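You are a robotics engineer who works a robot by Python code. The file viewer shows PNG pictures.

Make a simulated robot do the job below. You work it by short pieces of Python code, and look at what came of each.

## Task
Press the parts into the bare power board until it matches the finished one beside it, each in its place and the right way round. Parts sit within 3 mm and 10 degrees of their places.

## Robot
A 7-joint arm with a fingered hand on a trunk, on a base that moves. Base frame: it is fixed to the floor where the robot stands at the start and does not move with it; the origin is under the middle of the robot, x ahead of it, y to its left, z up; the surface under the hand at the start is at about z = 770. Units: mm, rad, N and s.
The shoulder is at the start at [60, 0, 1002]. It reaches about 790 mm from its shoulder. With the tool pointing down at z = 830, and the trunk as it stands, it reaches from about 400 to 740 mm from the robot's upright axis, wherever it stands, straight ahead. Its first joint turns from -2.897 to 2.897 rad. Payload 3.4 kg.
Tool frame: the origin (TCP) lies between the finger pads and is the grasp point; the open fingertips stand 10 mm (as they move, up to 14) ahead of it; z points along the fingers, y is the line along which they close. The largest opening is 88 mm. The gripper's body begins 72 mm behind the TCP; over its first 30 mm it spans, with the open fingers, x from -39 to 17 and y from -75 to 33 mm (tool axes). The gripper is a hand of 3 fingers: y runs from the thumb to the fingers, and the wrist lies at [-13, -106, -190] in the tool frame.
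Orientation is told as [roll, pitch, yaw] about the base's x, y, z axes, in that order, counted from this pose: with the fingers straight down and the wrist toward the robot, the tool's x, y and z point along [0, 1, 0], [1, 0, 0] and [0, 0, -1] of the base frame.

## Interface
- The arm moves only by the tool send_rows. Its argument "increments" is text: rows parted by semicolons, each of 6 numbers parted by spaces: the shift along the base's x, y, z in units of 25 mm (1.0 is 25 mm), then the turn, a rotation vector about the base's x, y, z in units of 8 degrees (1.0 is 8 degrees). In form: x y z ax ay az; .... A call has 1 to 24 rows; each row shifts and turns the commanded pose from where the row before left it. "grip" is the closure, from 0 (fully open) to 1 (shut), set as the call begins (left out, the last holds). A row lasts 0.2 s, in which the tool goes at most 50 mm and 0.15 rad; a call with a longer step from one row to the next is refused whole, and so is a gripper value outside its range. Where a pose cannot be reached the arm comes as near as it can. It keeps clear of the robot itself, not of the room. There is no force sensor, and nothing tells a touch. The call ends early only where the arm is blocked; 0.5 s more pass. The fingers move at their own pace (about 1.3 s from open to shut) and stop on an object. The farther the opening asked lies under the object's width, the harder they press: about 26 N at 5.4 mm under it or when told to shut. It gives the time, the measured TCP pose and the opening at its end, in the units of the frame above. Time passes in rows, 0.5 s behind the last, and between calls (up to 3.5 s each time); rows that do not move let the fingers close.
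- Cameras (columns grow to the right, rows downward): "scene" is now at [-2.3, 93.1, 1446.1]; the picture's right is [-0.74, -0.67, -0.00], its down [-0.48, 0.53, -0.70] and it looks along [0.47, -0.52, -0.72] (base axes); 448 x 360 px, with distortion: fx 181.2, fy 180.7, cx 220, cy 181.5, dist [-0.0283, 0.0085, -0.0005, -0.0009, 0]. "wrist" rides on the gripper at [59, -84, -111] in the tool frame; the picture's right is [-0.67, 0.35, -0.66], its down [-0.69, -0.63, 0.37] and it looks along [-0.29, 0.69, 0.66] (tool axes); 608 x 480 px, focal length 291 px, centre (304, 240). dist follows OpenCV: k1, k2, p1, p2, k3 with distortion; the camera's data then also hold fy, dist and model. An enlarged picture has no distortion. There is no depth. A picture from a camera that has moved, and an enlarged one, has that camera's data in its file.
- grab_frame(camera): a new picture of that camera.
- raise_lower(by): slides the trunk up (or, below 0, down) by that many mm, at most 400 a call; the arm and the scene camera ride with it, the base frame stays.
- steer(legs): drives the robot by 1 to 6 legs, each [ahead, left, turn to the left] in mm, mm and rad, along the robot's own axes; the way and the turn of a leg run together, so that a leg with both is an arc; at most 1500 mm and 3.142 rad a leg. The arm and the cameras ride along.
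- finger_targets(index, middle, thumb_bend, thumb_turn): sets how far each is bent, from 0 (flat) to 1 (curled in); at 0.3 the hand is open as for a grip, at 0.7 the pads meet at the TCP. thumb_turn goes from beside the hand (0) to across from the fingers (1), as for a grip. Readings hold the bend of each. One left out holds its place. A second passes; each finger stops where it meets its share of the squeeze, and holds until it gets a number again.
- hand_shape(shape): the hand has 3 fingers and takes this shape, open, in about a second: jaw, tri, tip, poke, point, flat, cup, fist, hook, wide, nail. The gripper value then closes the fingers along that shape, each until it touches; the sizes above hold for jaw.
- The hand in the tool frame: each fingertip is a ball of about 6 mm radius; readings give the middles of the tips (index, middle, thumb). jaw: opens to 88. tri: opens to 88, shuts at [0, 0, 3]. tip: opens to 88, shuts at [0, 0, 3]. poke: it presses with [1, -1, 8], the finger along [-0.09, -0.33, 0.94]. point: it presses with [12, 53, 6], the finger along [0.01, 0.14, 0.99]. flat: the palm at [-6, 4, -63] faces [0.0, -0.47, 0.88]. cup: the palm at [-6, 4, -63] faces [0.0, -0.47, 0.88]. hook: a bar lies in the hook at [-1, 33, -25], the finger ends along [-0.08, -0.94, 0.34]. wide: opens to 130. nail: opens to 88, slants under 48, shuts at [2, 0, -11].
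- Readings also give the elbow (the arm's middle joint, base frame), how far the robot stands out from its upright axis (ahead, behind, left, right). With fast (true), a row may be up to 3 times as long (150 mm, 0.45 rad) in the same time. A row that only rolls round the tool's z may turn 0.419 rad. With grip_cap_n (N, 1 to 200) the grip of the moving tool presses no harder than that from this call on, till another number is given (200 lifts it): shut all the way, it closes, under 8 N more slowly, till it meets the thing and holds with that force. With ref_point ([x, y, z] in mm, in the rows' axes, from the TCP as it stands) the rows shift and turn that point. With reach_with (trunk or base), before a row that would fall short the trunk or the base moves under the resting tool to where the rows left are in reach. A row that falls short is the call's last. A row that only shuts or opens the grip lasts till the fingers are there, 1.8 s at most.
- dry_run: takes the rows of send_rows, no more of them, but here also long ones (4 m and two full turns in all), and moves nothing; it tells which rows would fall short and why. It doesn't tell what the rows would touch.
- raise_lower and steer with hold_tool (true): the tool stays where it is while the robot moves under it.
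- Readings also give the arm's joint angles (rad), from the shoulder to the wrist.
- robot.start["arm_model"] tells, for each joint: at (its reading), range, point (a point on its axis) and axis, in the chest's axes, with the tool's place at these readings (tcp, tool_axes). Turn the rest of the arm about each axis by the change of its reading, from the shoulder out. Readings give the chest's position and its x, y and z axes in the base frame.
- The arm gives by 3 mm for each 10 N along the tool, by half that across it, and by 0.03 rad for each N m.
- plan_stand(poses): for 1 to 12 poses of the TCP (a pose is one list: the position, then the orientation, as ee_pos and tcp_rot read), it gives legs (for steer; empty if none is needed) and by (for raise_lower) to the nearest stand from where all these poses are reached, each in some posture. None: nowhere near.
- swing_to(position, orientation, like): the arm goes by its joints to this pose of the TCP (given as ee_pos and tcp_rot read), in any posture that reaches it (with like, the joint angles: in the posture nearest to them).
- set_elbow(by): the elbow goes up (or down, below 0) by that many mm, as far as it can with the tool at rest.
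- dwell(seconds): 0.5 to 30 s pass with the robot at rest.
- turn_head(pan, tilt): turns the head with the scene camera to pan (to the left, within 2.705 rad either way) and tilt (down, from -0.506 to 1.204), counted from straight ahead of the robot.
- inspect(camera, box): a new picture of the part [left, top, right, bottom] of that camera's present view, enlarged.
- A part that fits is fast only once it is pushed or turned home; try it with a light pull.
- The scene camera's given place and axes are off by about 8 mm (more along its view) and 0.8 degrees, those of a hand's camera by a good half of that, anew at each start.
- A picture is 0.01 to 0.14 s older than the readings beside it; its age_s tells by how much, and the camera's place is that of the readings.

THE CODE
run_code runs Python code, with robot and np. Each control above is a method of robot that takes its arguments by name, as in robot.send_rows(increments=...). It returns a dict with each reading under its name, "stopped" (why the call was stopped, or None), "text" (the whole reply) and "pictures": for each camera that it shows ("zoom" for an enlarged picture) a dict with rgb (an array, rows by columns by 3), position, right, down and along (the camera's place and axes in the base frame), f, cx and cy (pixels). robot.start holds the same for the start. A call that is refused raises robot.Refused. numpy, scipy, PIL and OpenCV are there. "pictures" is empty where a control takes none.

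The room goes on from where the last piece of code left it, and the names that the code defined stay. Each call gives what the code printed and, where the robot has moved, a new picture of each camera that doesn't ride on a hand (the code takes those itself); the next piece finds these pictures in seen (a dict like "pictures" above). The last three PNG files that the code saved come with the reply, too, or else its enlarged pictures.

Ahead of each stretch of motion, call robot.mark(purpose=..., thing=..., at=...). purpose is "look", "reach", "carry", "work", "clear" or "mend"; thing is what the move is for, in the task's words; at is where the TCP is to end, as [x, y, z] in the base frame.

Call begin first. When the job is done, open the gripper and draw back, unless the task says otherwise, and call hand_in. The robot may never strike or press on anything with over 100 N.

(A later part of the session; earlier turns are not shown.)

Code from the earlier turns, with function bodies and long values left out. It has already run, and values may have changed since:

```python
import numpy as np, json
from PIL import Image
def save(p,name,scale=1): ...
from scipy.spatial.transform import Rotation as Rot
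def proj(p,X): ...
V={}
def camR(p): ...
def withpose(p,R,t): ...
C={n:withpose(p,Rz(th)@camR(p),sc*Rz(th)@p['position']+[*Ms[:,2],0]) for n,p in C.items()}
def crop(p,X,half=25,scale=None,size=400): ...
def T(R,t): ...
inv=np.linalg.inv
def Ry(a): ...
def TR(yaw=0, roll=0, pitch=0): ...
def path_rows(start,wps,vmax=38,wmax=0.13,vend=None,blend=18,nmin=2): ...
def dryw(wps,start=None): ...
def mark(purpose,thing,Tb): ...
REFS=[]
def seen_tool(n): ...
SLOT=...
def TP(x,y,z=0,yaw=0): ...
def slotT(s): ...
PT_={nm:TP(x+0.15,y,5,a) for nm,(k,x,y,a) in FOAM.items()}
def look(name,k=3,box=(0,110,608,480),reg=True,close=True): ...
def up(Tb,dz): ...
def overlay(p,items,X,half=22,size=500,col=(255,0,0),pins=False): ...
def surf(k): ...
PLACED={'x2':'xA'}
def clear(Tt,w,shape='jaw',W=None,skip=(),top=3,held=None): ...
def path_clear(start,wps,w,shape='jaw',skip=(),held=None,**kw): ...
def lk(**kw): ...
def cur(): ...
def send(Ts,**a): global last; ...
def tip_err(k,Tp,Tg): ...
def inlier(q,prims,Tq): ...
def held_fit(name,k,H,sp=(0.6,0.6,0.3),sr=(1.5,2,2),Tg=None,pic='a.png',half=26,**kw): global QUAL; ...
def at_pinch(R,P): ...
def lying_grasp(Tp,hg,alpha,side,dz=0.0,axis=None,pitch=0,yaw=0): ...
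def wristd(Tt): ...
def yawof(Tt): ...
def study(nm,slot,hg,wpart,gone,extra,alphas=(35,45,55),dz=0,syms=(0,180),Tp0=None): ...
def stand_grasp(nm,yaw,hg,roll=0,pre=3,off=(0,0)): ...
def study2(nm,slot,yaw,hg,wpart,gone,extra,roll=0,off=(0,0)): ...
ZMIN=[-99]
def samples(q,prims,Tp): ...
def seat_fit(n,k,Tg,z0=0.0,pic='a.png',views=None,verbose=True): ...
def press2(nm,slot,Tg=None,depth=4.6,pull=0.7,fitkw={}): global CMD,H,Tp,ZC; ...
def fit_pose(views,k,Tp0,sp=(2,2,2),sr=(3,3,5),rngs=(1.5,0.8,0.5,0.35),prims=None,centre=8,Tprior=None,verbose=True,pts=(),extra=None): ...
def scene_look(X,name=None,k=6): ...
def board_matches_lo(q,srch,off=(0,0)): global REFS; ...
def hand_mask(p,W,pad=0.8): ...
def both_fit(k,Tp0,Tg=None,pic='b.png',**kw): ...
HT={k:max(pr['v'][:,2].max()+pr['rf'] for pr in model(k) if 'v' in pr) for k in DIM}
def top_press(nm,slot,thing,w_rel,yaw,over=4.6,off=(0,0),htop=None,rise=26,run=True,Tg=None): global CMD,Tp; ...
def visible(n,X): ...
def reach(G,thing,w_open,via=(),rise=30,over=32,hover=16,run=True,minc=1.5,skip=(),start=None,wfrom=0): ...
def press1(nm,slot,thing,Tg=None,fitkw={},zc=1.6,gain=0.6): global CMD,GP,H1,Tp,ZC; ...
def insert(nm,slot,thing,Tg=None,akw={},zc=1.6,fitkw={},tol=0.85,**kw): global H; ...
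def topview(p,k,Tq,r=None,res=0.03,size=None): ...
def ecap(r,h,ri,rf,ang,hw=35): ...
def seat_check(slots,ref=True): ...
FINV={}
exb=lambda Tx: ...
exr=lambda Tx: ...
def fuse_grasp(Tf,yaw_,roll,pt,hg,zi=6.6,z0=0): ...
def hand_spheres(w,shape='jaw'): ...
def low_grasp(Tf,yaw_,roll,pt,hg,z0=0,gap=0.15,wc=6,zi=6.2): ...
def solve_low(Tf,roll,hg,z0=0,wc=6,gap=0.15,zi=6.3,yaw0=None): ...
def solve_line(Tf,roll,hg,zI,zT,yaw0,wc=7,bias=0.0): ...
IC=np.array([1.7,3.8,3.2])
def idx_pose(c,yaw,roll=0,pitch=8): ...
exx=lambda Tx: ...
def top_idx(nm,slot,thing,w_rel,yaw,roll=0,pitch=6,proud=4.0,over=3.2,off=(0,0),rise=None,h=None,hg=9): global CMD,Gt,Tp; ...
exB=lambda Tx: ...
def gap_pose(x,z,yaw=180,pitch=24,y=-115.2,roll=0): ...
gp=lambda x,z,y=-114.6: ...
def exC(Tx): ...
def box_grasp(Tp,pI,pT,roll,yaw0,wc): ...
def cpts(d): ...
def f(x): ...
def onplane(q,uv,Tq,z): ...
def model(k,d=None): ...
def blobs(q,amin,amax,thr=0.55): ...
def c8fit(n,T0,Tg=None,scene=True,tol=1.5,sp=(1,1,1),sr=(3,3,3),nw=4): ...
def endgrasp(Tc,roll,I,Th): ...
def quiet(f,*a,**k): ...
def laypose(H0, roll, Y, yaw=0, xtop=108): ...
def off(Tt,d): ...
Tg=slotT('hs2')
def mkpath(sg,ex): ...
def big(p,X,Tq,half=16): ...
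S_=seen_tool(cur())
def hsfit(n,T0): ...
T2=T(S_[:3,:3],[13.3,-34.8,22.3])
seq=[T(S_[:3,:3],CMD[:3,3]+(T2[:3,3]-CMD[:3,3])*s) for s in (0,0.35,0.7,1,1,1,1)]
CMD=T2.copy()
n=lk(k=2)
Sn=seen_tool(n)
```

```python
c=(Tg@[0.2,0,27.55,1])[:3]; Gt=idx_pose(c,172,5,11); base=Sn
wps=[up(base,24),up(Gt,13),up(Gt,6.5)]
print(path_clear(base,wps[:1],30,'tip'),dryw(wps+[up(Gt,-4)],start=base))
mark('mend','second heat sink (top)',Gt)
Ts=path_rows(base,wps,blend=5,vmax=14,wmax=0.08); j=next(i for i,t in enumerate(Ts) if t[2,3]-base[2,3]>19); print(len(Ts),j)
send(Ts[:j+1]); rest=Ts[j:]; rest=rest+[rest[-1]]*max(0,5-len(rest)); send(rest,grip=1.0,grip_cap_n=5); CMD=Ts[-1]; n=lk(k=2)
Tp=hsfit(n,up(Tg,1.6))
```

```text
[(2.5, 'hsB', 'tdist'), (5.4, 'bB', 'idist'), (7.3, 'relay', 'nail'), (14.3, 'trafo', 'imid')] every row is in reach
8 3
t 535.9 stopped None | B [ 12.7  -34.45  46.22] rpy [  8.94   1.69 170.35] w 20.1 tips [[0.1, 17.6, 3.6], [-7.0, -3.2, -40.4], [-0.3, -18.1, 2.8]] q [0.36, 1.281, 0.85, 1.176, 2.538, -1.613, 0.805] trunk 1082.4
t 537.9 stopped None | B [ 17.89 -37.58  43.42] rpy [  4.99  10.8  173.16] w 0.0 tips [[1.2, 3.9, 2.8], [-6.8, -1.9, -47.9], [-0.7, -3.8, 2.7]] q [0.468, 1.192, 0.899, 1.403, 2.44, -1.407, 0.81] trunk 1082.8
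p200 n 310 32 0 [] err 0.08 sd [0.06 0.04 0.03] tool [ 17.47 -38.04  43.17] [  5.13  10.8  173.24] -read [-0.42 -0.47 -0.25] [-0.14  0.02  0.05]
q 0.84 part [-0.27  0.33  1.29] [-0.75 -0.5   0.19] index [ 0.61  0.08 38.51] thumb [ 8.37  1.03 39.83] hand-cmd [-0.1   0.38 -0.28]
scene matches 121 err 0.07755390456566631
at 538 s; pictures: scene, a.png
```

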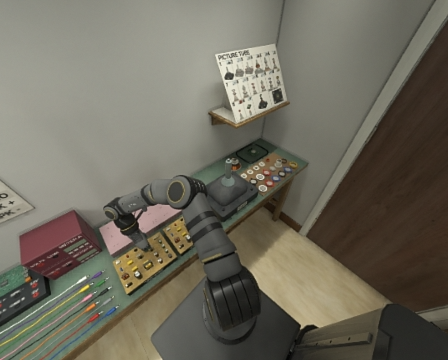

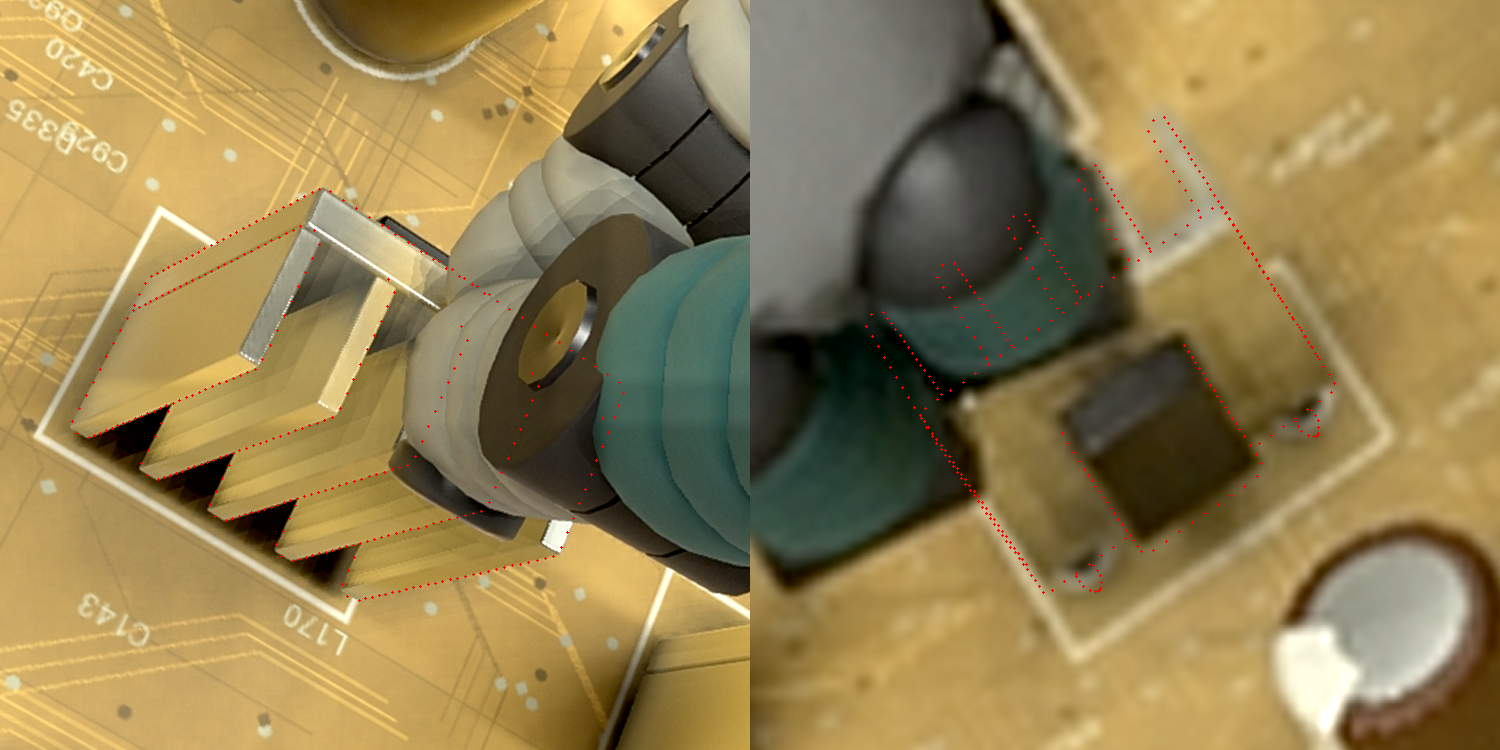

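```python
S_=seen_tool(cur()); R=S_[:3,:3]; Ic=0.5*(V[cur()]['tips'][0]+IC); Gt=T(R,(Tg@[-0.9,0.2,27.55,1])[:3]+[0,0,5.7]-R@Ic)
mark('work','second heat sink',Gt); send([S_]+[up(Gt,z) for z in (4,1.8,-0.4,-2.6,-4.8,-4.8)]); CMD=up(Gt,-4.8); n=lk(k=2); Tp=hsfit(n,Tg)
```

```text
t 539.2 stopped None | B [ 14.47 -39.28  38.52] rpy [  5.27  10.86 173.33] w 0.0 tips [[2.4, 1.6, 1.8], [-6.8, -1.9, -47.9], [0.4, -6.2, 3.4]] q [0.464, 1.203, 0.892, 1.405, 2.435, -1.395, 0.813] trunk 1082.5
p201 n 304 29 0 [] err 0.09 sd [0.06 0.03 0.03] tool [ 14.78 -37.81  37.64] [  5.19  10.76 173.24] -read [ 0.31  1.47 -0.88] [ 0.09  0.08 -0.07]
q 0.79 part [-0.14  0.21 -0.47] [-0.46 -0.39  0.22] index [-0.41 -0.69 36.26] thumb [ 7.74  0.17 35.93] hand-cmd [-1.75  0.67  5.66]
scene matches 121 err 0.07288777890769918
at 539 s; pictures: scene, a.png
```

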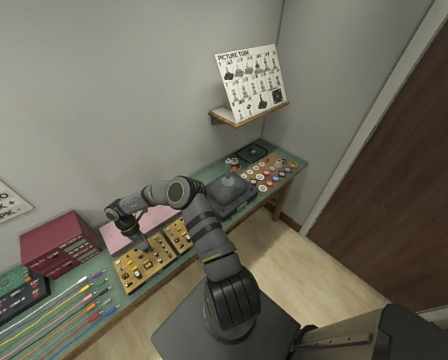

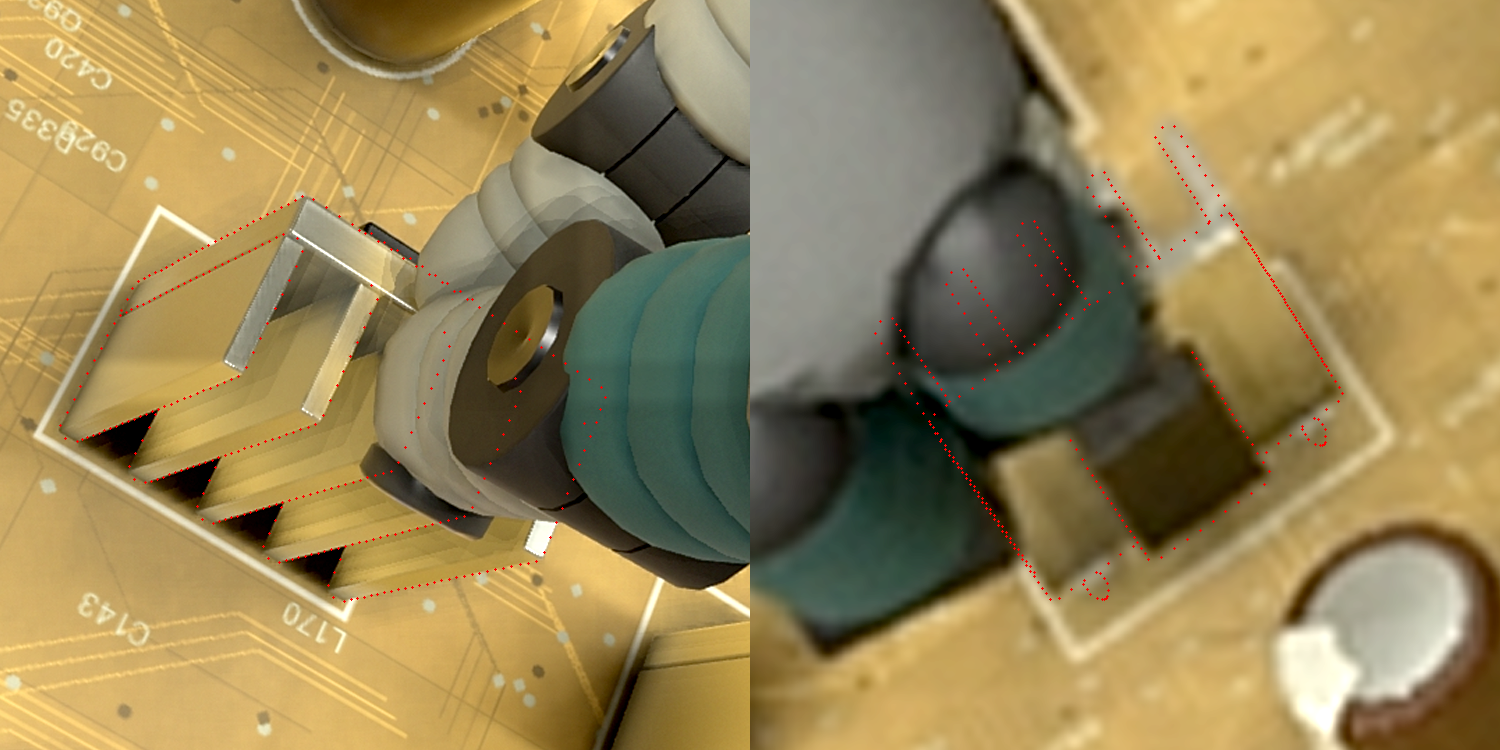

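```python
PLACED['hs2']='hsB'; PT_['hsB']=Tg.copy()
E=T(TR(176,3,8),[45,-150,135]); wps=[up(CMD,42),E]
pc=path_clear(up(CMD,36),wps,88,'tip',blend=16); dr=dryw(wps,start=CMD); print(pc,dr,wristd(E))
if pc[0][0]>5 and 'every row' in dr:
    mark('clear','power board',E); Ts=path_rows(CMD,wps,blend=16,vmax=30); j=next(i for i,t in enumerate(Ts) if t[2,3]-CMD[2,3]>25)
    send(Ts[:j+1]); send(Ts[j:],grip=0.0); CMD=E
```

```text
[(28.3, 'bB', 'itip'), (29.8, 'trafo', 'itip'), (32.4, 'bA', 'itip'), (47.4, 'hsB', 'itip')] every row is in reach 499
t 540.3 stopped None | B [ 16.73 -39.82  66.92] rpy [  5.1   10.86 173.21] w 0.0 tips [[1.2, 4.2, 2.5], [-6.8, -1.9, -47.9], [0.9, -4.8, 2.0]] q [0.489, 1.141, 0.925, 1.426, 2.466, -1.438, 0.812] trunk 1082.9
t 542.1 stopped None | B [  44.83 -149.91  134.54] rpy [  2.98   8.28 176.25] w 86.1 tips [[-0.1, 48.4, 1.6], [-7.4, -3.6, -39.8], [-0.2, -49.9, 0.6]] q [0.682, 1.056, 0.946, 1.283, 2.478, -1.682, 0.478] trunk 1083.0
at 542 s; pictures: scene
```

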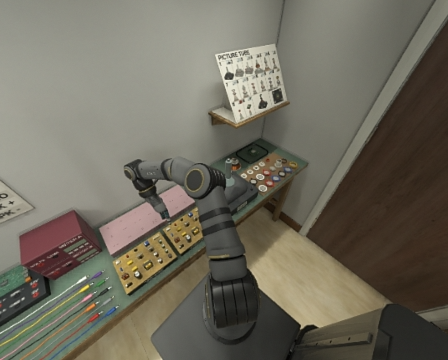

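```python
RES={}; ims=[]
for s in SLOT:
    k=SLOT[s][0]; Tg=slotT(s); qs=quiet(scene_look,Tg[:3,3]+[0,0,8]); Tq,ql=seat_fit(None,k,Tg,pic=None,views=[qs],verbose=False)
    Tf=TP(0,-232,0,0)@Tg; Tqf,qlf=seat_fit(None,k,Tf,pic=None,views=[FINV[s]],verbose=False)
    e=inv(Tg)@Tq; ef=inv(Tf)@Tqf; RES[s]=(qs,Tq)
    print('%-7s'%s,'n',qs['n'],e[:3,3],Rot.from_matrix(e[:3,:3]).as_rotvec(degrees=True),'q %.2f'%ql,'| twin z %.2f q %.2f'%(ef[2,3],qlf))
    hh=HT[k]/2; ims.append(np.hstack([overlay(qs,[(k,Tg)],(Tg@[0,0,hh,1])[:3],half=25,size=300)['rgb'],crop(FINV[s],(Tf@[0,0,hh,1])[:3],25,size=300)['rgb']]))
for j,(f_,sl) in enumerate((('a.png',slice(0,10)),('b.png',slice(10,20)))):
    A=ims[sl]; Image.fromarray(np.vstack([np.hstack(A[i:i+2]) for i in range(0,10,2)])).save(f_)
print(list(SLOT))
```

```text
Traceback (most recent call last):
  File "code230", line 3, in quiet
    with contextlib.redirect_stdout(io.StringIO()): return f(*a,**k)
                                                           ~^^^^^^^^
  File "code69", line 35, in scene_look
    P,U=board_matches_lo(q,srch); a,b=board_matches_lo(q,srch,FO[:2]); P+=a;U+=b
        ~~~~~~~~~~~~~~~~^^^^^^^^
  File "code69", line 48, in board_matches_lo
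    A=hp(ortho(q,*RB,0,RES,org=off)); vm=validmask(q,off); P=[];U=[]; s=int(srch/RES); Ap=np.pad(A,s); hw=45
         ~~~~~^^^^^^^^^^^^^^^^^^^^^
  File "code12", line 24, in ortho
    xs=np.arange(x1,x0,-res); ys=np.arange(y1,y0,-res)
                       ^^^^
TypeError: bad operand type for unary -: 'dict'
at 542 s; pictures: 3605_zoom.png
```

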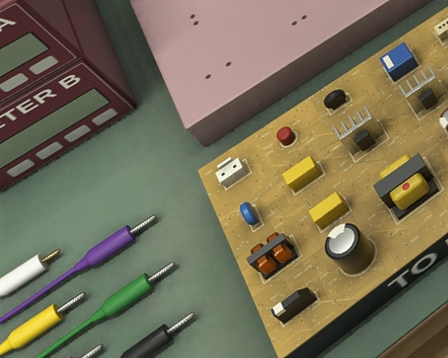

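```python
print(REFS[0][0].shape); RES=156/REFS[0][0].shape[0]; print(RES)
FINAL={}; ims=[]
for s in SLOT:
    k=SLOT[s][0]; Tg=slotT(s); qs=quiet(scene_look,Tg[:3,3]+[0,0,8]); Tq,ql=seat_fit(None,k,Tg,pic=None,views=[qs],verbose=False)
    Tf=TP(0,-232,0,0)@Tg; Tqf,qlf=seat_fit(None,k,Tf,pic=None,views=[FINV[s]],verbose=False)
    e=inv(Tg)@Tq; ef=inv(Tf)@Tqf; FINAL[s]=(qs,Tq)
    print('%-7s'%s,'n',qs['n'],e[:3,3],Rot.from_matrix(e[:3,:3]).as_rotvec(degrees=True),'q %.2f'%ql,'| twin z %.2f q %.2f'%(ef[2,3],qlf))
    hh=HT[k]/2; ims.append(np.hstack([overlay(qs,[(k,Tg)],(Tg@[0,0,hh,1])[:3],half=25,size=300)['rgb'],crop(FINV[s],(Tf@[0,0,hh,1])[:3],25,size=300)['rgb']]))
for j,(f_,sl) in enumerate((('a.png',slice(0,10)),('b.png',slice(10,20)))):
    A2=ims[sl]; Image.fromarray(np.vstack([np.hstack(A2[i:i+2]) for i in range(0,10,2)])).save(f_)
print(list(SLOT))
```

```text
(1040, 1440)
0.15
conn2   n 76 [-0.09  0.34  0.33] [-0.96 -0.39  0.4 ] q 0.69 | twin z -0.01 q 0.76
fuse    n 99 [-0.02  0.09 -0.26] [-0.19 -0.04 -0.01] q 0.90 | twin z -0.22 q 0.89
ntc     n 113 [-0.01  0.11 -0.21] [-0.26 -0.04 -0.54] q 0.80 | twin z -0.14 q 0.94
relay   n 143 [-0.   -0.    0.16] [-0.04 -0.12 -0.06] q 0.96 | twin z -0.15 q 0.97
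conn8   n 147 [-0.01 -0.09 -0.11] [0.29 0.13 0.27] q 0.57 | twin z -0.05 q 0.53
mov     n 72 [ 0.   -0.04 -0.72] [0.14 0.   0.2 ] q 0.97 | twin z -0.29 q 0.94
x1      n 103 [-0.01  0.01 -0.14] [-0.05 -0.02  0.32] q 0.93 | twin z -0.12 q 0.70
hs1     n 118 [-0.01  0.05 -0.08] [-0.28 -0.02 -0.12] q 0.57 | twin z 0.17 q 0.48
hs2     n 137 [ 0.    0.04 -0.02] [0.   0.03 1.1 ] q 0.57 | twin z 0.27 q 0.45
g1      n 150 [0.02 0.12 0.39] [-0.69  0.03  0.53] q 0.67 | twin z -0.02 q 0.64
g2      n 143 [ 0.02  0.23 -0.03] [-1.23 -0.03  0.04] q 0.55 | twin z -0.03 q 0.81
g3      n 126 [0.01 0.11 0.25] [-0.61 -0.04  0.11] q 0.75 | twin z -0.09 q 0.79
choke   n 64 [ 0.01 -0.02  0.13] [-0.05  0.16 -0.39] q 0.78 | twin z 0.03 q 0.82
x2      n 99 [ 0.02 -0.1  -0.33] [0.32 0.05 0.23] q 0.75 | twin z -0.25 q 0.87
b1      n 131 [-0.    0.02  0.14] [ 0.03 -0.35 -0.  ] q 0.68 | twin z -0.03 q 0.70
b2      n 101 [ 0.   -0.08  0.22] [ 0.51 -0.16  0.69] q 0.76 | twin z -0.01 q 0.66
trafo   n 109 [-0.01  0.04 -0.22] [-0.47  0.   -0.85] q 0.82 | twin z -0.39 q 0.75
big     n 77 [0.   0.02 0.49] [ 0.01 -0.59 -0.03] q 0.66 | twin z 0.52 q 0.65
bridge  n 39 [ 0.08 -0.19  0.43] [ 0.85  0.17 -0.49] q 0.64 | twin z 0.36 q 0.69
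drum    n 99 [-0.01 -0.09  0.17] [ 0.32 -0.01 -0.  ] q 0.93 | twin z -0.02 q 0.70
['conn2', 'fuse', 'ntc', 'relay', 'conn8', 'mov', 'x1', 'hs1', 'hs2', 'g1', 'g2', 'g3', 'choke', 'x2', 'b1', 'b2', 'trafo', 'big', 'bridge', 'drum']
at 542 s; pictures: a.png, b.png
```

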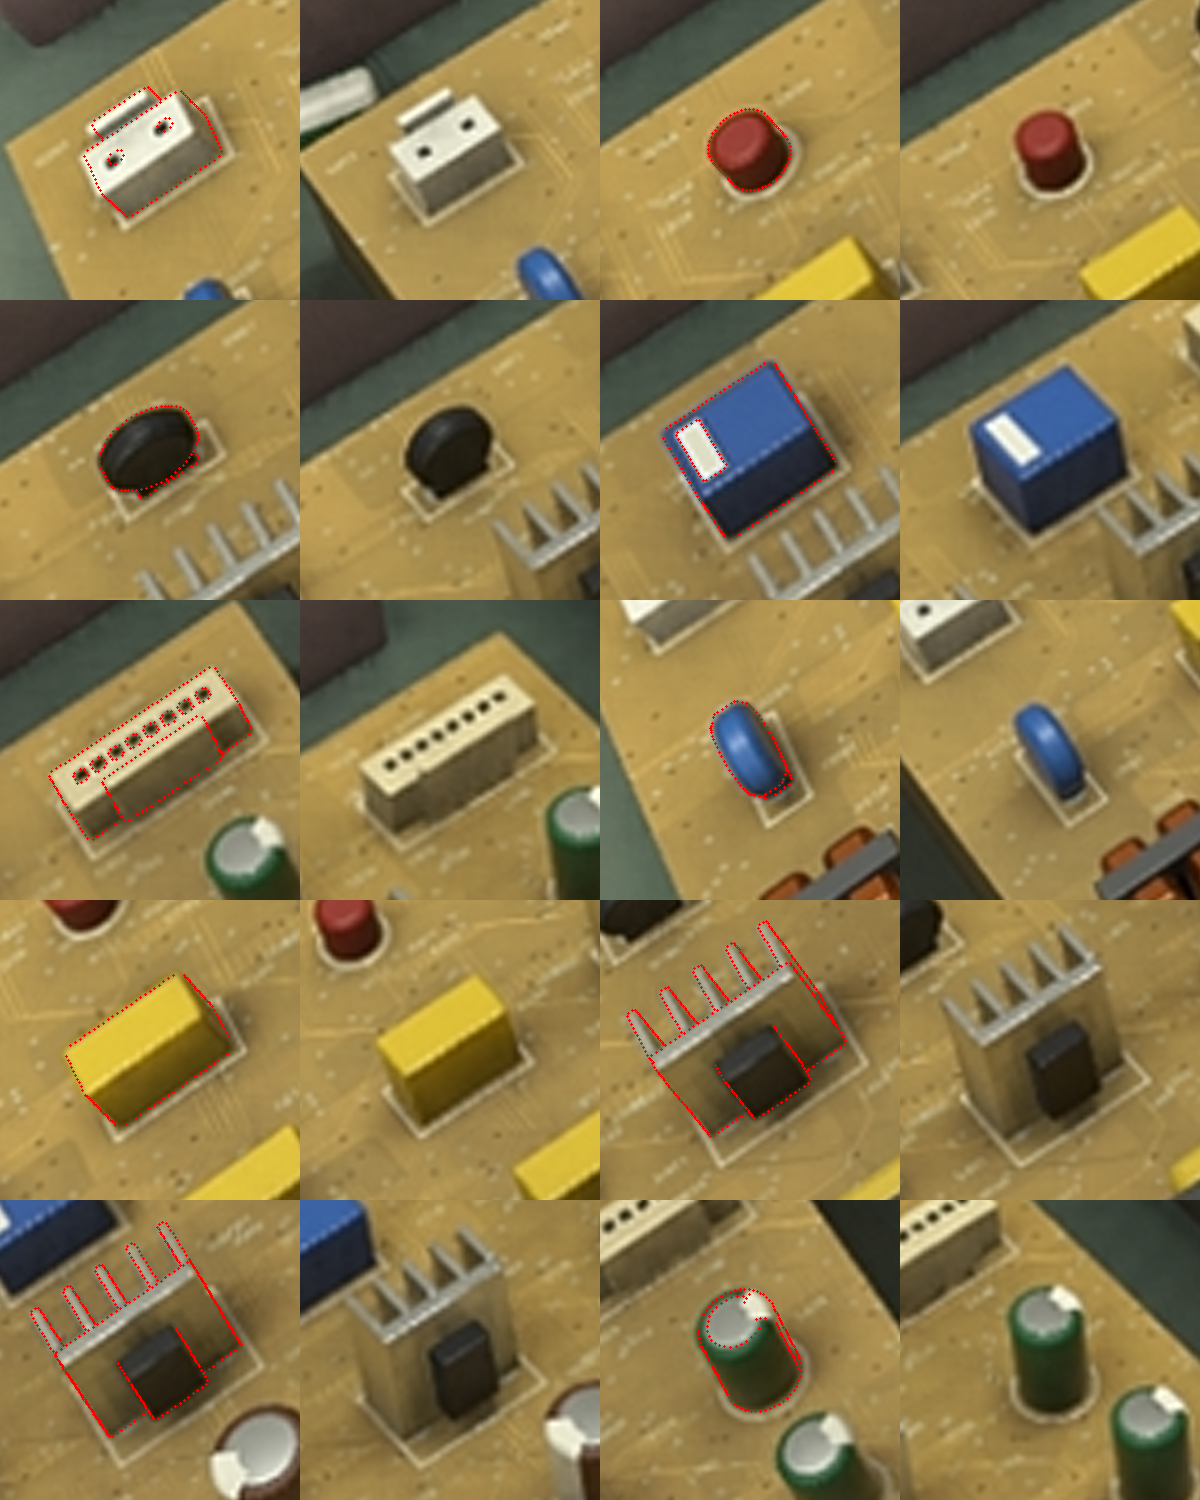

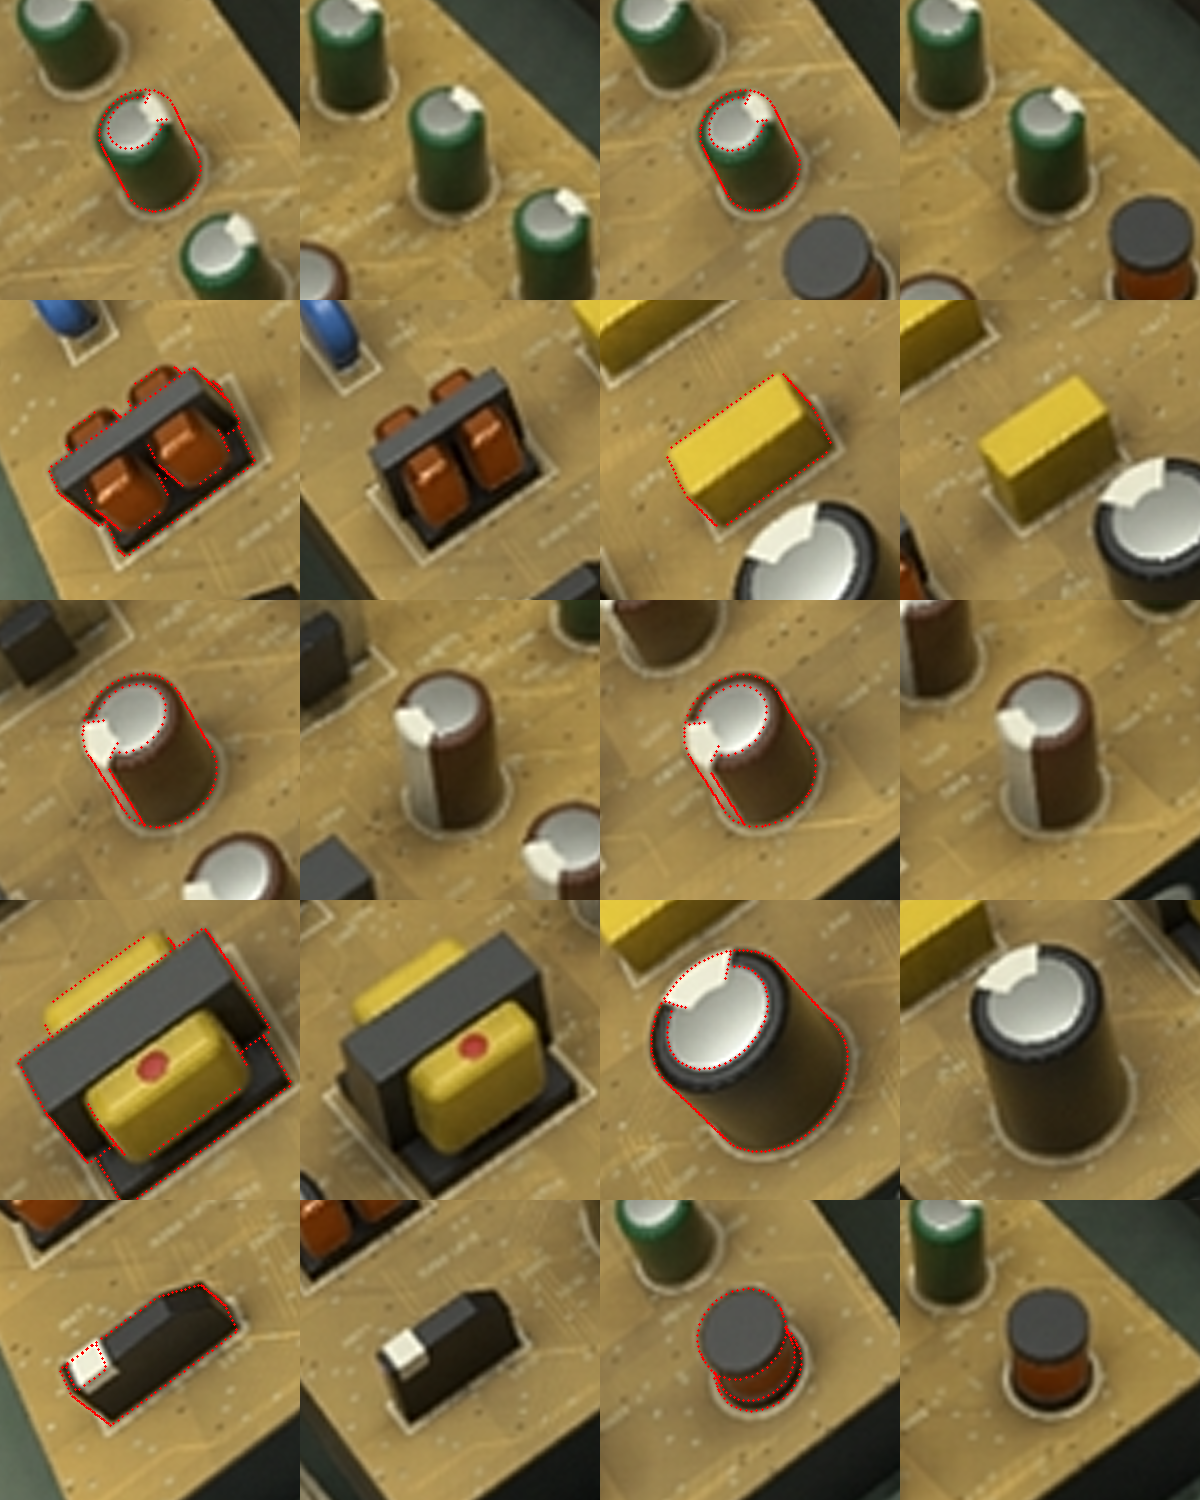

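```python
look('pfin',k=4,box=(0,0,608,480),close=False); p=C['pfin']; print(p['position'],p['rgb'].shape)
for s in SLOT:
    k=SLOT[s][0]; Tg=slotT(s); uv=proj(p,Tg[:3,3]+[0,0,8])
    if not (40<uv[0]<p['rgb'].shape[1]-40 and 40<uv[1]<p['rgb'].shape[0]-40): print(s,'out of view'); continue
    try:
        Tq,ql=seat_fit(None,k,Tg,pic=None,views=[p],verbose=False); e=inv(Tg)@Tq; print('%-7s'%s,e[:3,3],Rot.from_matrix(e[:3,:3]).as_rotvec(degrees=True),'q %.2f'%ql)
    except Exception as ex_: print(s,'hidden')
save(crop(p,[0,0,8],150,size=1200),'a.png')
z=robot.inspect(camera='scene',box=[0,130,300,360])['pictures']['zoom']; Image.fromarray(np.asarray(z['rgb'])).resize((1120,900),Image.BICUBIC).save('b.png')
```

```text
pfin n 232 186 6 [] err 0.11 sd [0.07 0.03 0.03] tool [  45.06 -150.18  134.71] [  2.93   8.31 176.18] -read [ 0.23 -0.27  0.17] [ 0.05 -0.03 -0.07]
[ 111.13 -203.95  251.93] (1920, 2432, 3)
conn2   [0.01 0.01 0.53] [-1.11  0.25  0.19] q 0.63
fuse    [ 0.04  0.02 -0.1 ] [ 0.01  0.08 -0.16] q 1.00
ntc     [0.01 0.   0.24] [-0.01 -0.48 -0.5 ] q 1.00
relay   [ 0.06 -0.03  0.09] [ 0.01 -0.05 -0.18] q 1.00
conn8 hidden
mov     [-0.26 -0.08  0.16] [ 0.21 -0.64 -1.22] q 1.00
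x1      [0.05 0.02 0.21] [-0.01 -0.06  0.02] q 0.98
hs1     [-0.03  0.03  0.28] [-0.59 -0.31 -0.08] q 0.86
hs2 hidden
g1      [0.11 0.1  0.51] [-0.6   0.61  0.47] q 1.00
g2      [0.13 0.17 0.56] [-1.22  0.25  0.51] q 0.90
g3      [0.07 0.09 0.16] [-0.55  0.3   0.3 ] q 0.84
choke   [ 0.06  0.04 -0.1 ] [-0.31 -0.07  0.18] q 0.88
x2      [-0.02 -0.01 -0.19] [ 0.05 -0.09  0.63] q 0.91
b1 hidden
b2 hidden
trafo hidden
big hidden
bridge hidden
drum    [-0.09 -0.09 -0.1 ] [ 0.19 -0.5   0.15] q 0.92
at 542 s; pictures: a.png, b.png
```

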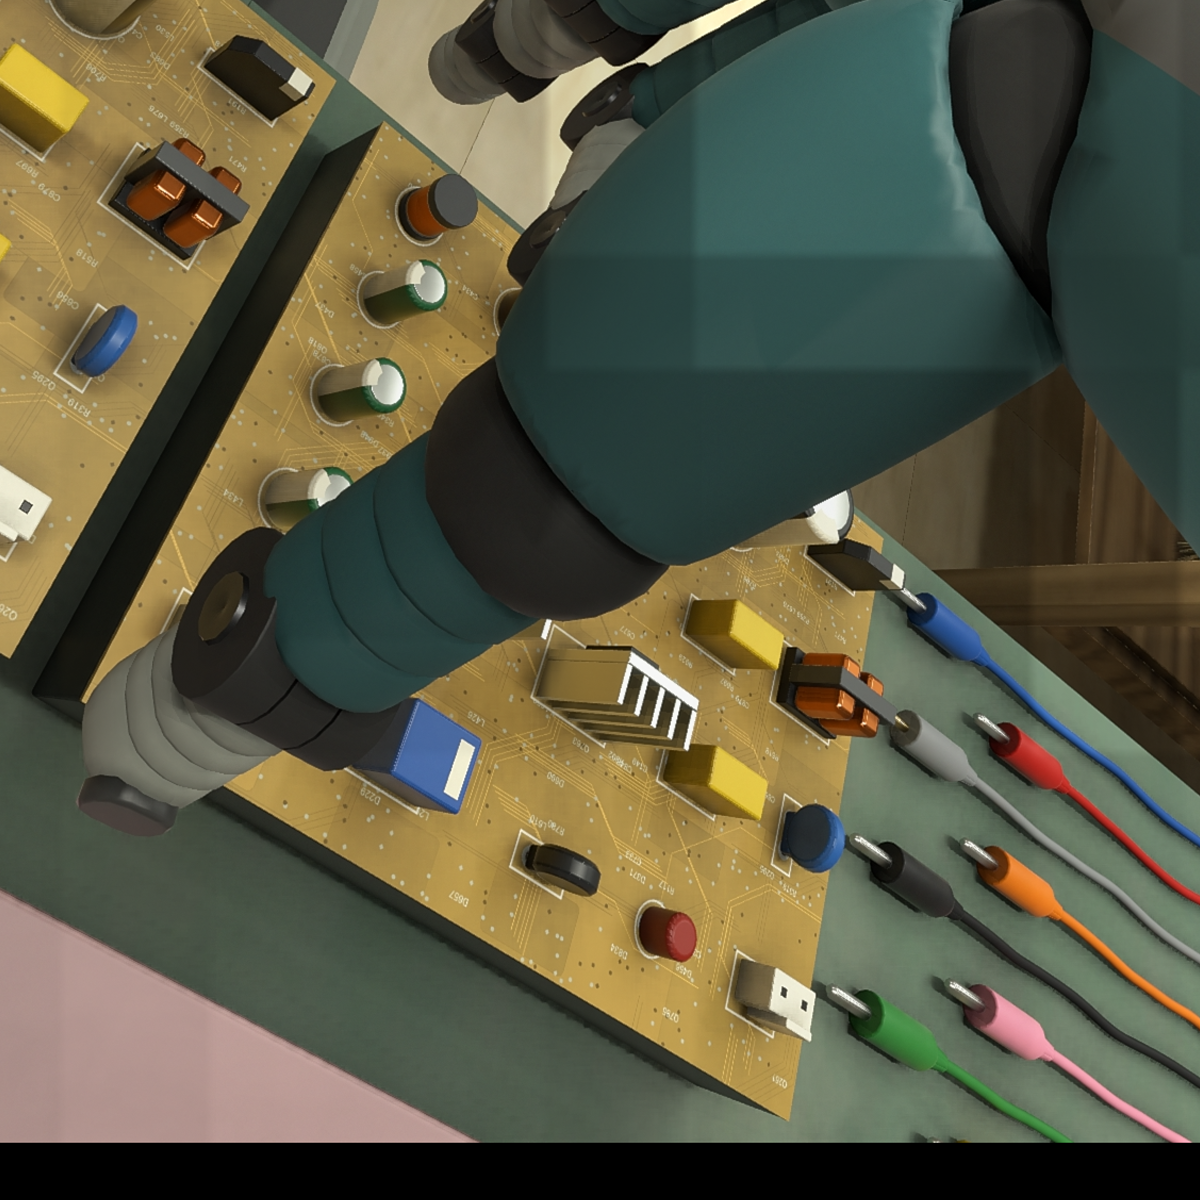

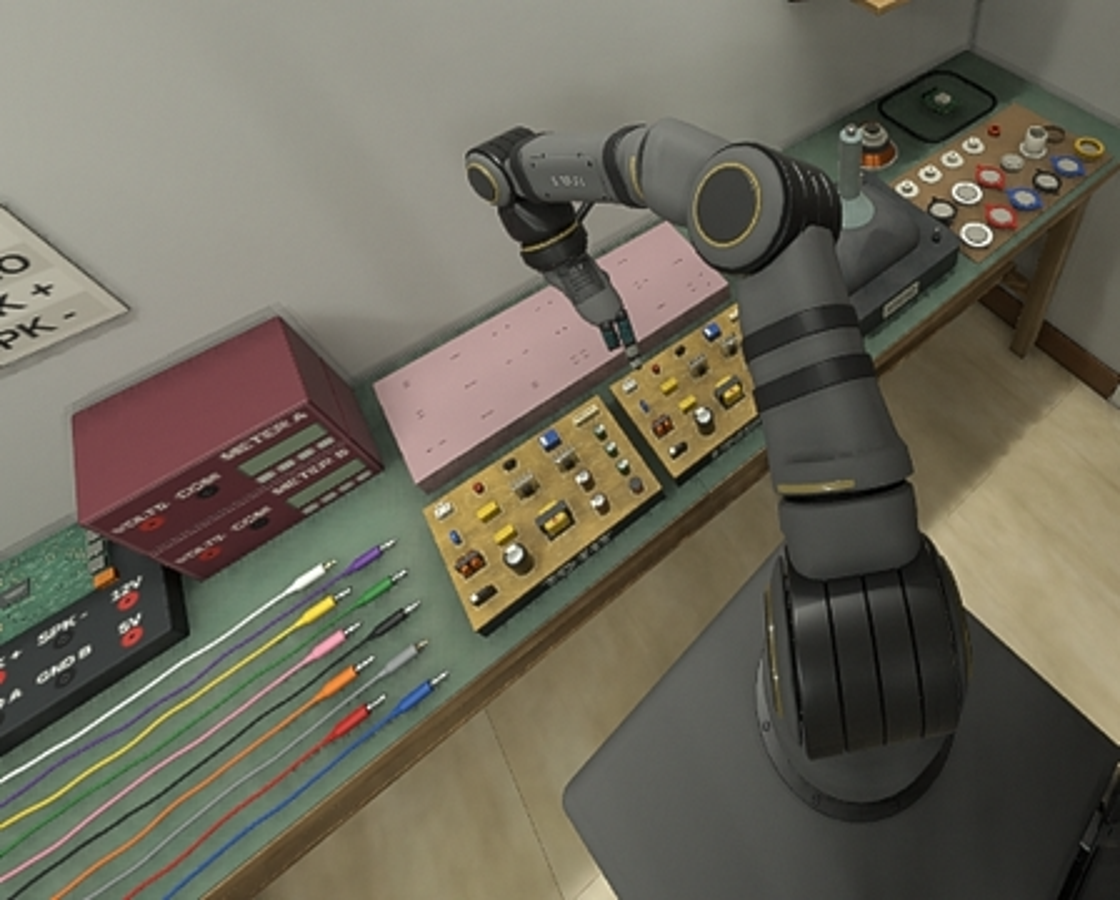

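```python
ims=[]
for s in ('g1','g2','g3','conn2'):
    k=SLOT[s][0]; Tg=slotT(s); u_,v_=proj(p,Tg[:3,3]+[0,0,9])/4
    z=robot.inspect(camera='wrist',box=[u_-50,v_-40,u_+50,v_+40])['pictures']['zoom']; qz=withpose(z,camR(p),p['position'])
    for k_ in ('Ttool','tips','wristcam'):
        if k_ in p: qz[k_]=p[k_]
    Tq=fit_pose([qz,FINAL[s][0]],k,Tg,sp=(0.6,0.6,2),sr=(3,3,4),rngs=(0.8,0.5,0.35),centre=0,verbose=False); e=inv(Tg)@Tq
    print(s,e[:3,3],Rot.from_matrix(e[:3,:3]).as_rotvec(degrees=True))
    ims.append(overlay(qz,[(k,Tg)],Tg[:3,3]+[0,0,9],half=17,size=550)['rgb'])
Image.fromarray(np.vstack([np.hstack(ims[:2]),np.hstack(ims[2:])])).save('a.png')
```

```text
g1 [ 0.34 -1.13  0.02] [-4.86 -0.46  2.18]
g2 [ 1.03 -0.54  0.23] [-4.39 -3.39 -0.02]
g3 [0.05 0.25 0.04] [-0.25  0.13  0.07]
Traceback (most recent call last):
  File "code291", line 4, in <module>
    z=robot.inspect(camera='wrist',box=[u_-50,v_-40,u_+50,v_+40])['pictures']['zoom']; qz=withpose(z,camR(p),p['position'])
      ~~~~~~~~~~~~~^^^^^^^^^^^^^^^^^^^^^^^^^^^^^^^^^^^^^^^^^^^^^^
Refused: 486.0241195628049 is not a number from 0 to 480
at 542 s; pictures: 3672_zoom.png, 3673_zoom.png, 3674_zoom.png
```

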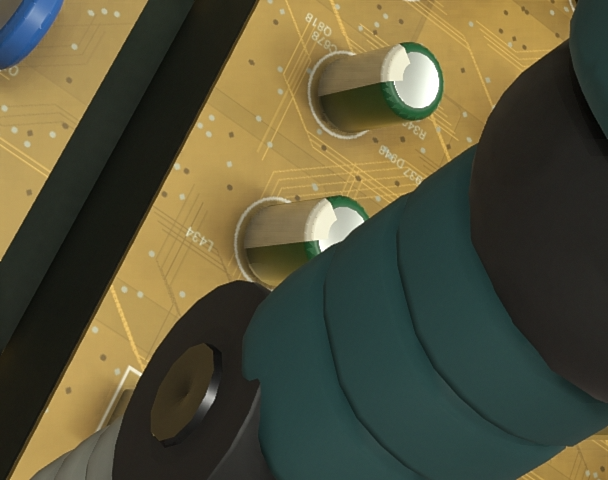

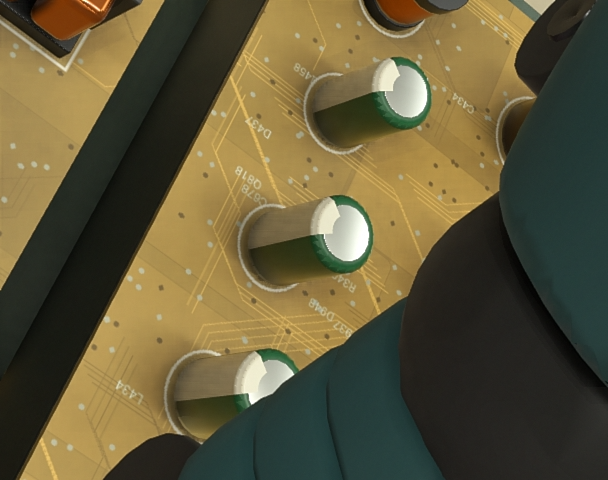

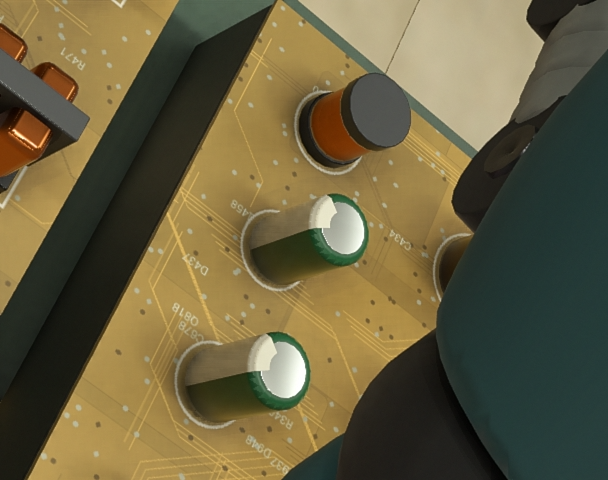

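```python
ims=[]
for s in ('g1','g2','g3','conn2'):
    k=SLOT[s][0]; Tg=slotT(s); ZMIN[0]=0.85*HT[k] if k=='g' else 9
    try: Tq=fit_pose([p,FINAL[s][0]],k,up(Tg,0.2),Tprior=Tg,sp=(1,1,2),sr=(0.2,0.2,3),rngs=(0.8,0.5,0.35),centre=HT[k],verbose=False)
    finally: ZMIN[0]=-99
    e=inv(Tg)@Tq; print(s,e[:3,3],Rot.from_matrix(e[:3,:3]).as_rotvec(degrees=True))
    ims.append(np.vstack([overlay(v,[(k,Tq)],Tg[:3,3]+[0,0,10],half=17,size=380)['rgb'] for v in (p,FINAL[s][0])]))
Image.fromarray(np.hstack(ims)).save('a.png')
```

```text
g1 [0.19 0.49 0.21] [-0.   -0.    0.34]
g2 [-0.04  0.84  0.04] [-0.03 -0.02  0.03]
g3 [0.1  0.35 0.05] [-0.01  0.   -0.14]
conn2 [-0.06  0.62  0.07] [-0.06  0.01  0.18]
at 542 s; pictures: a.png
```

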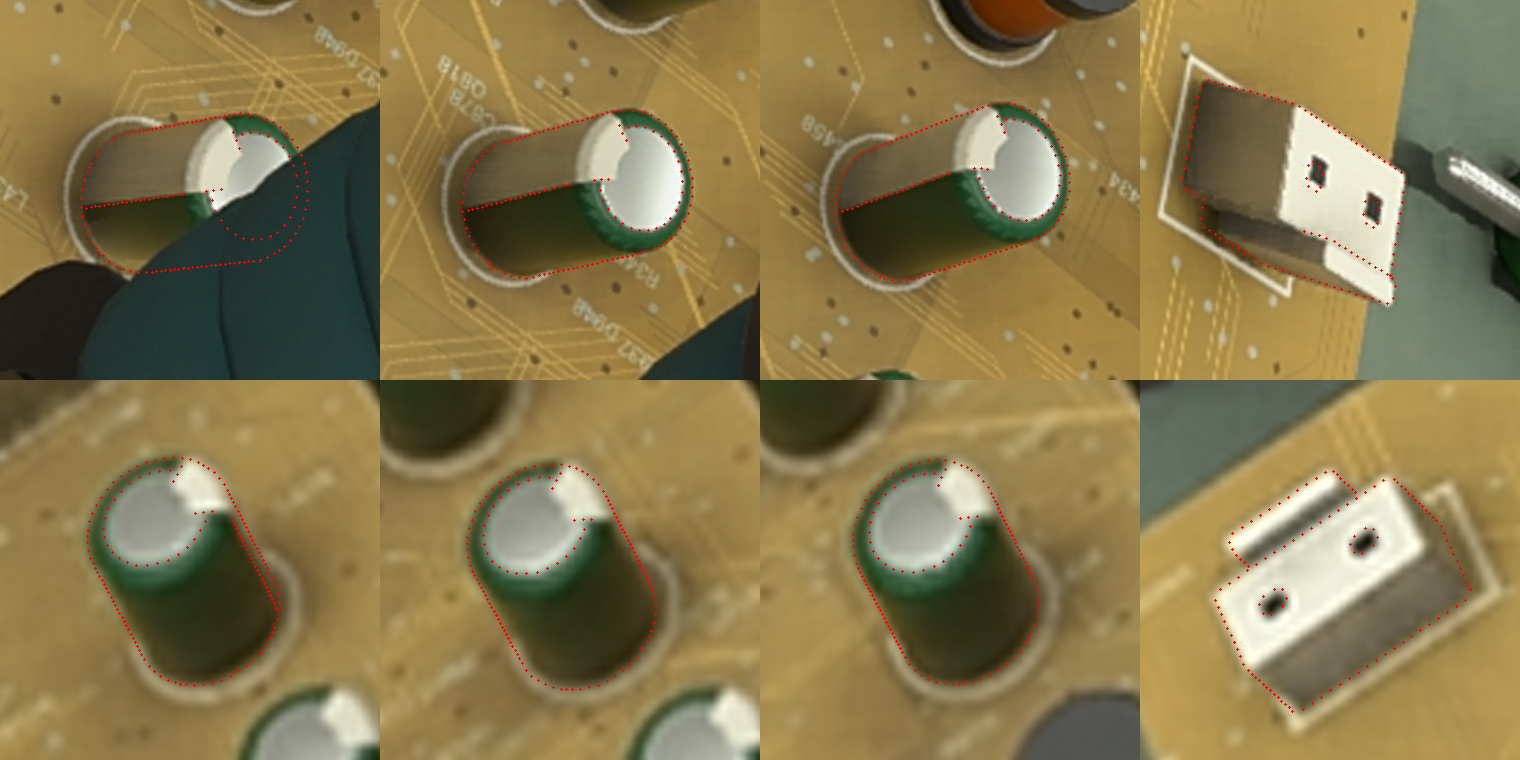

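Request:
hand_in()

```text
Handed in.
```

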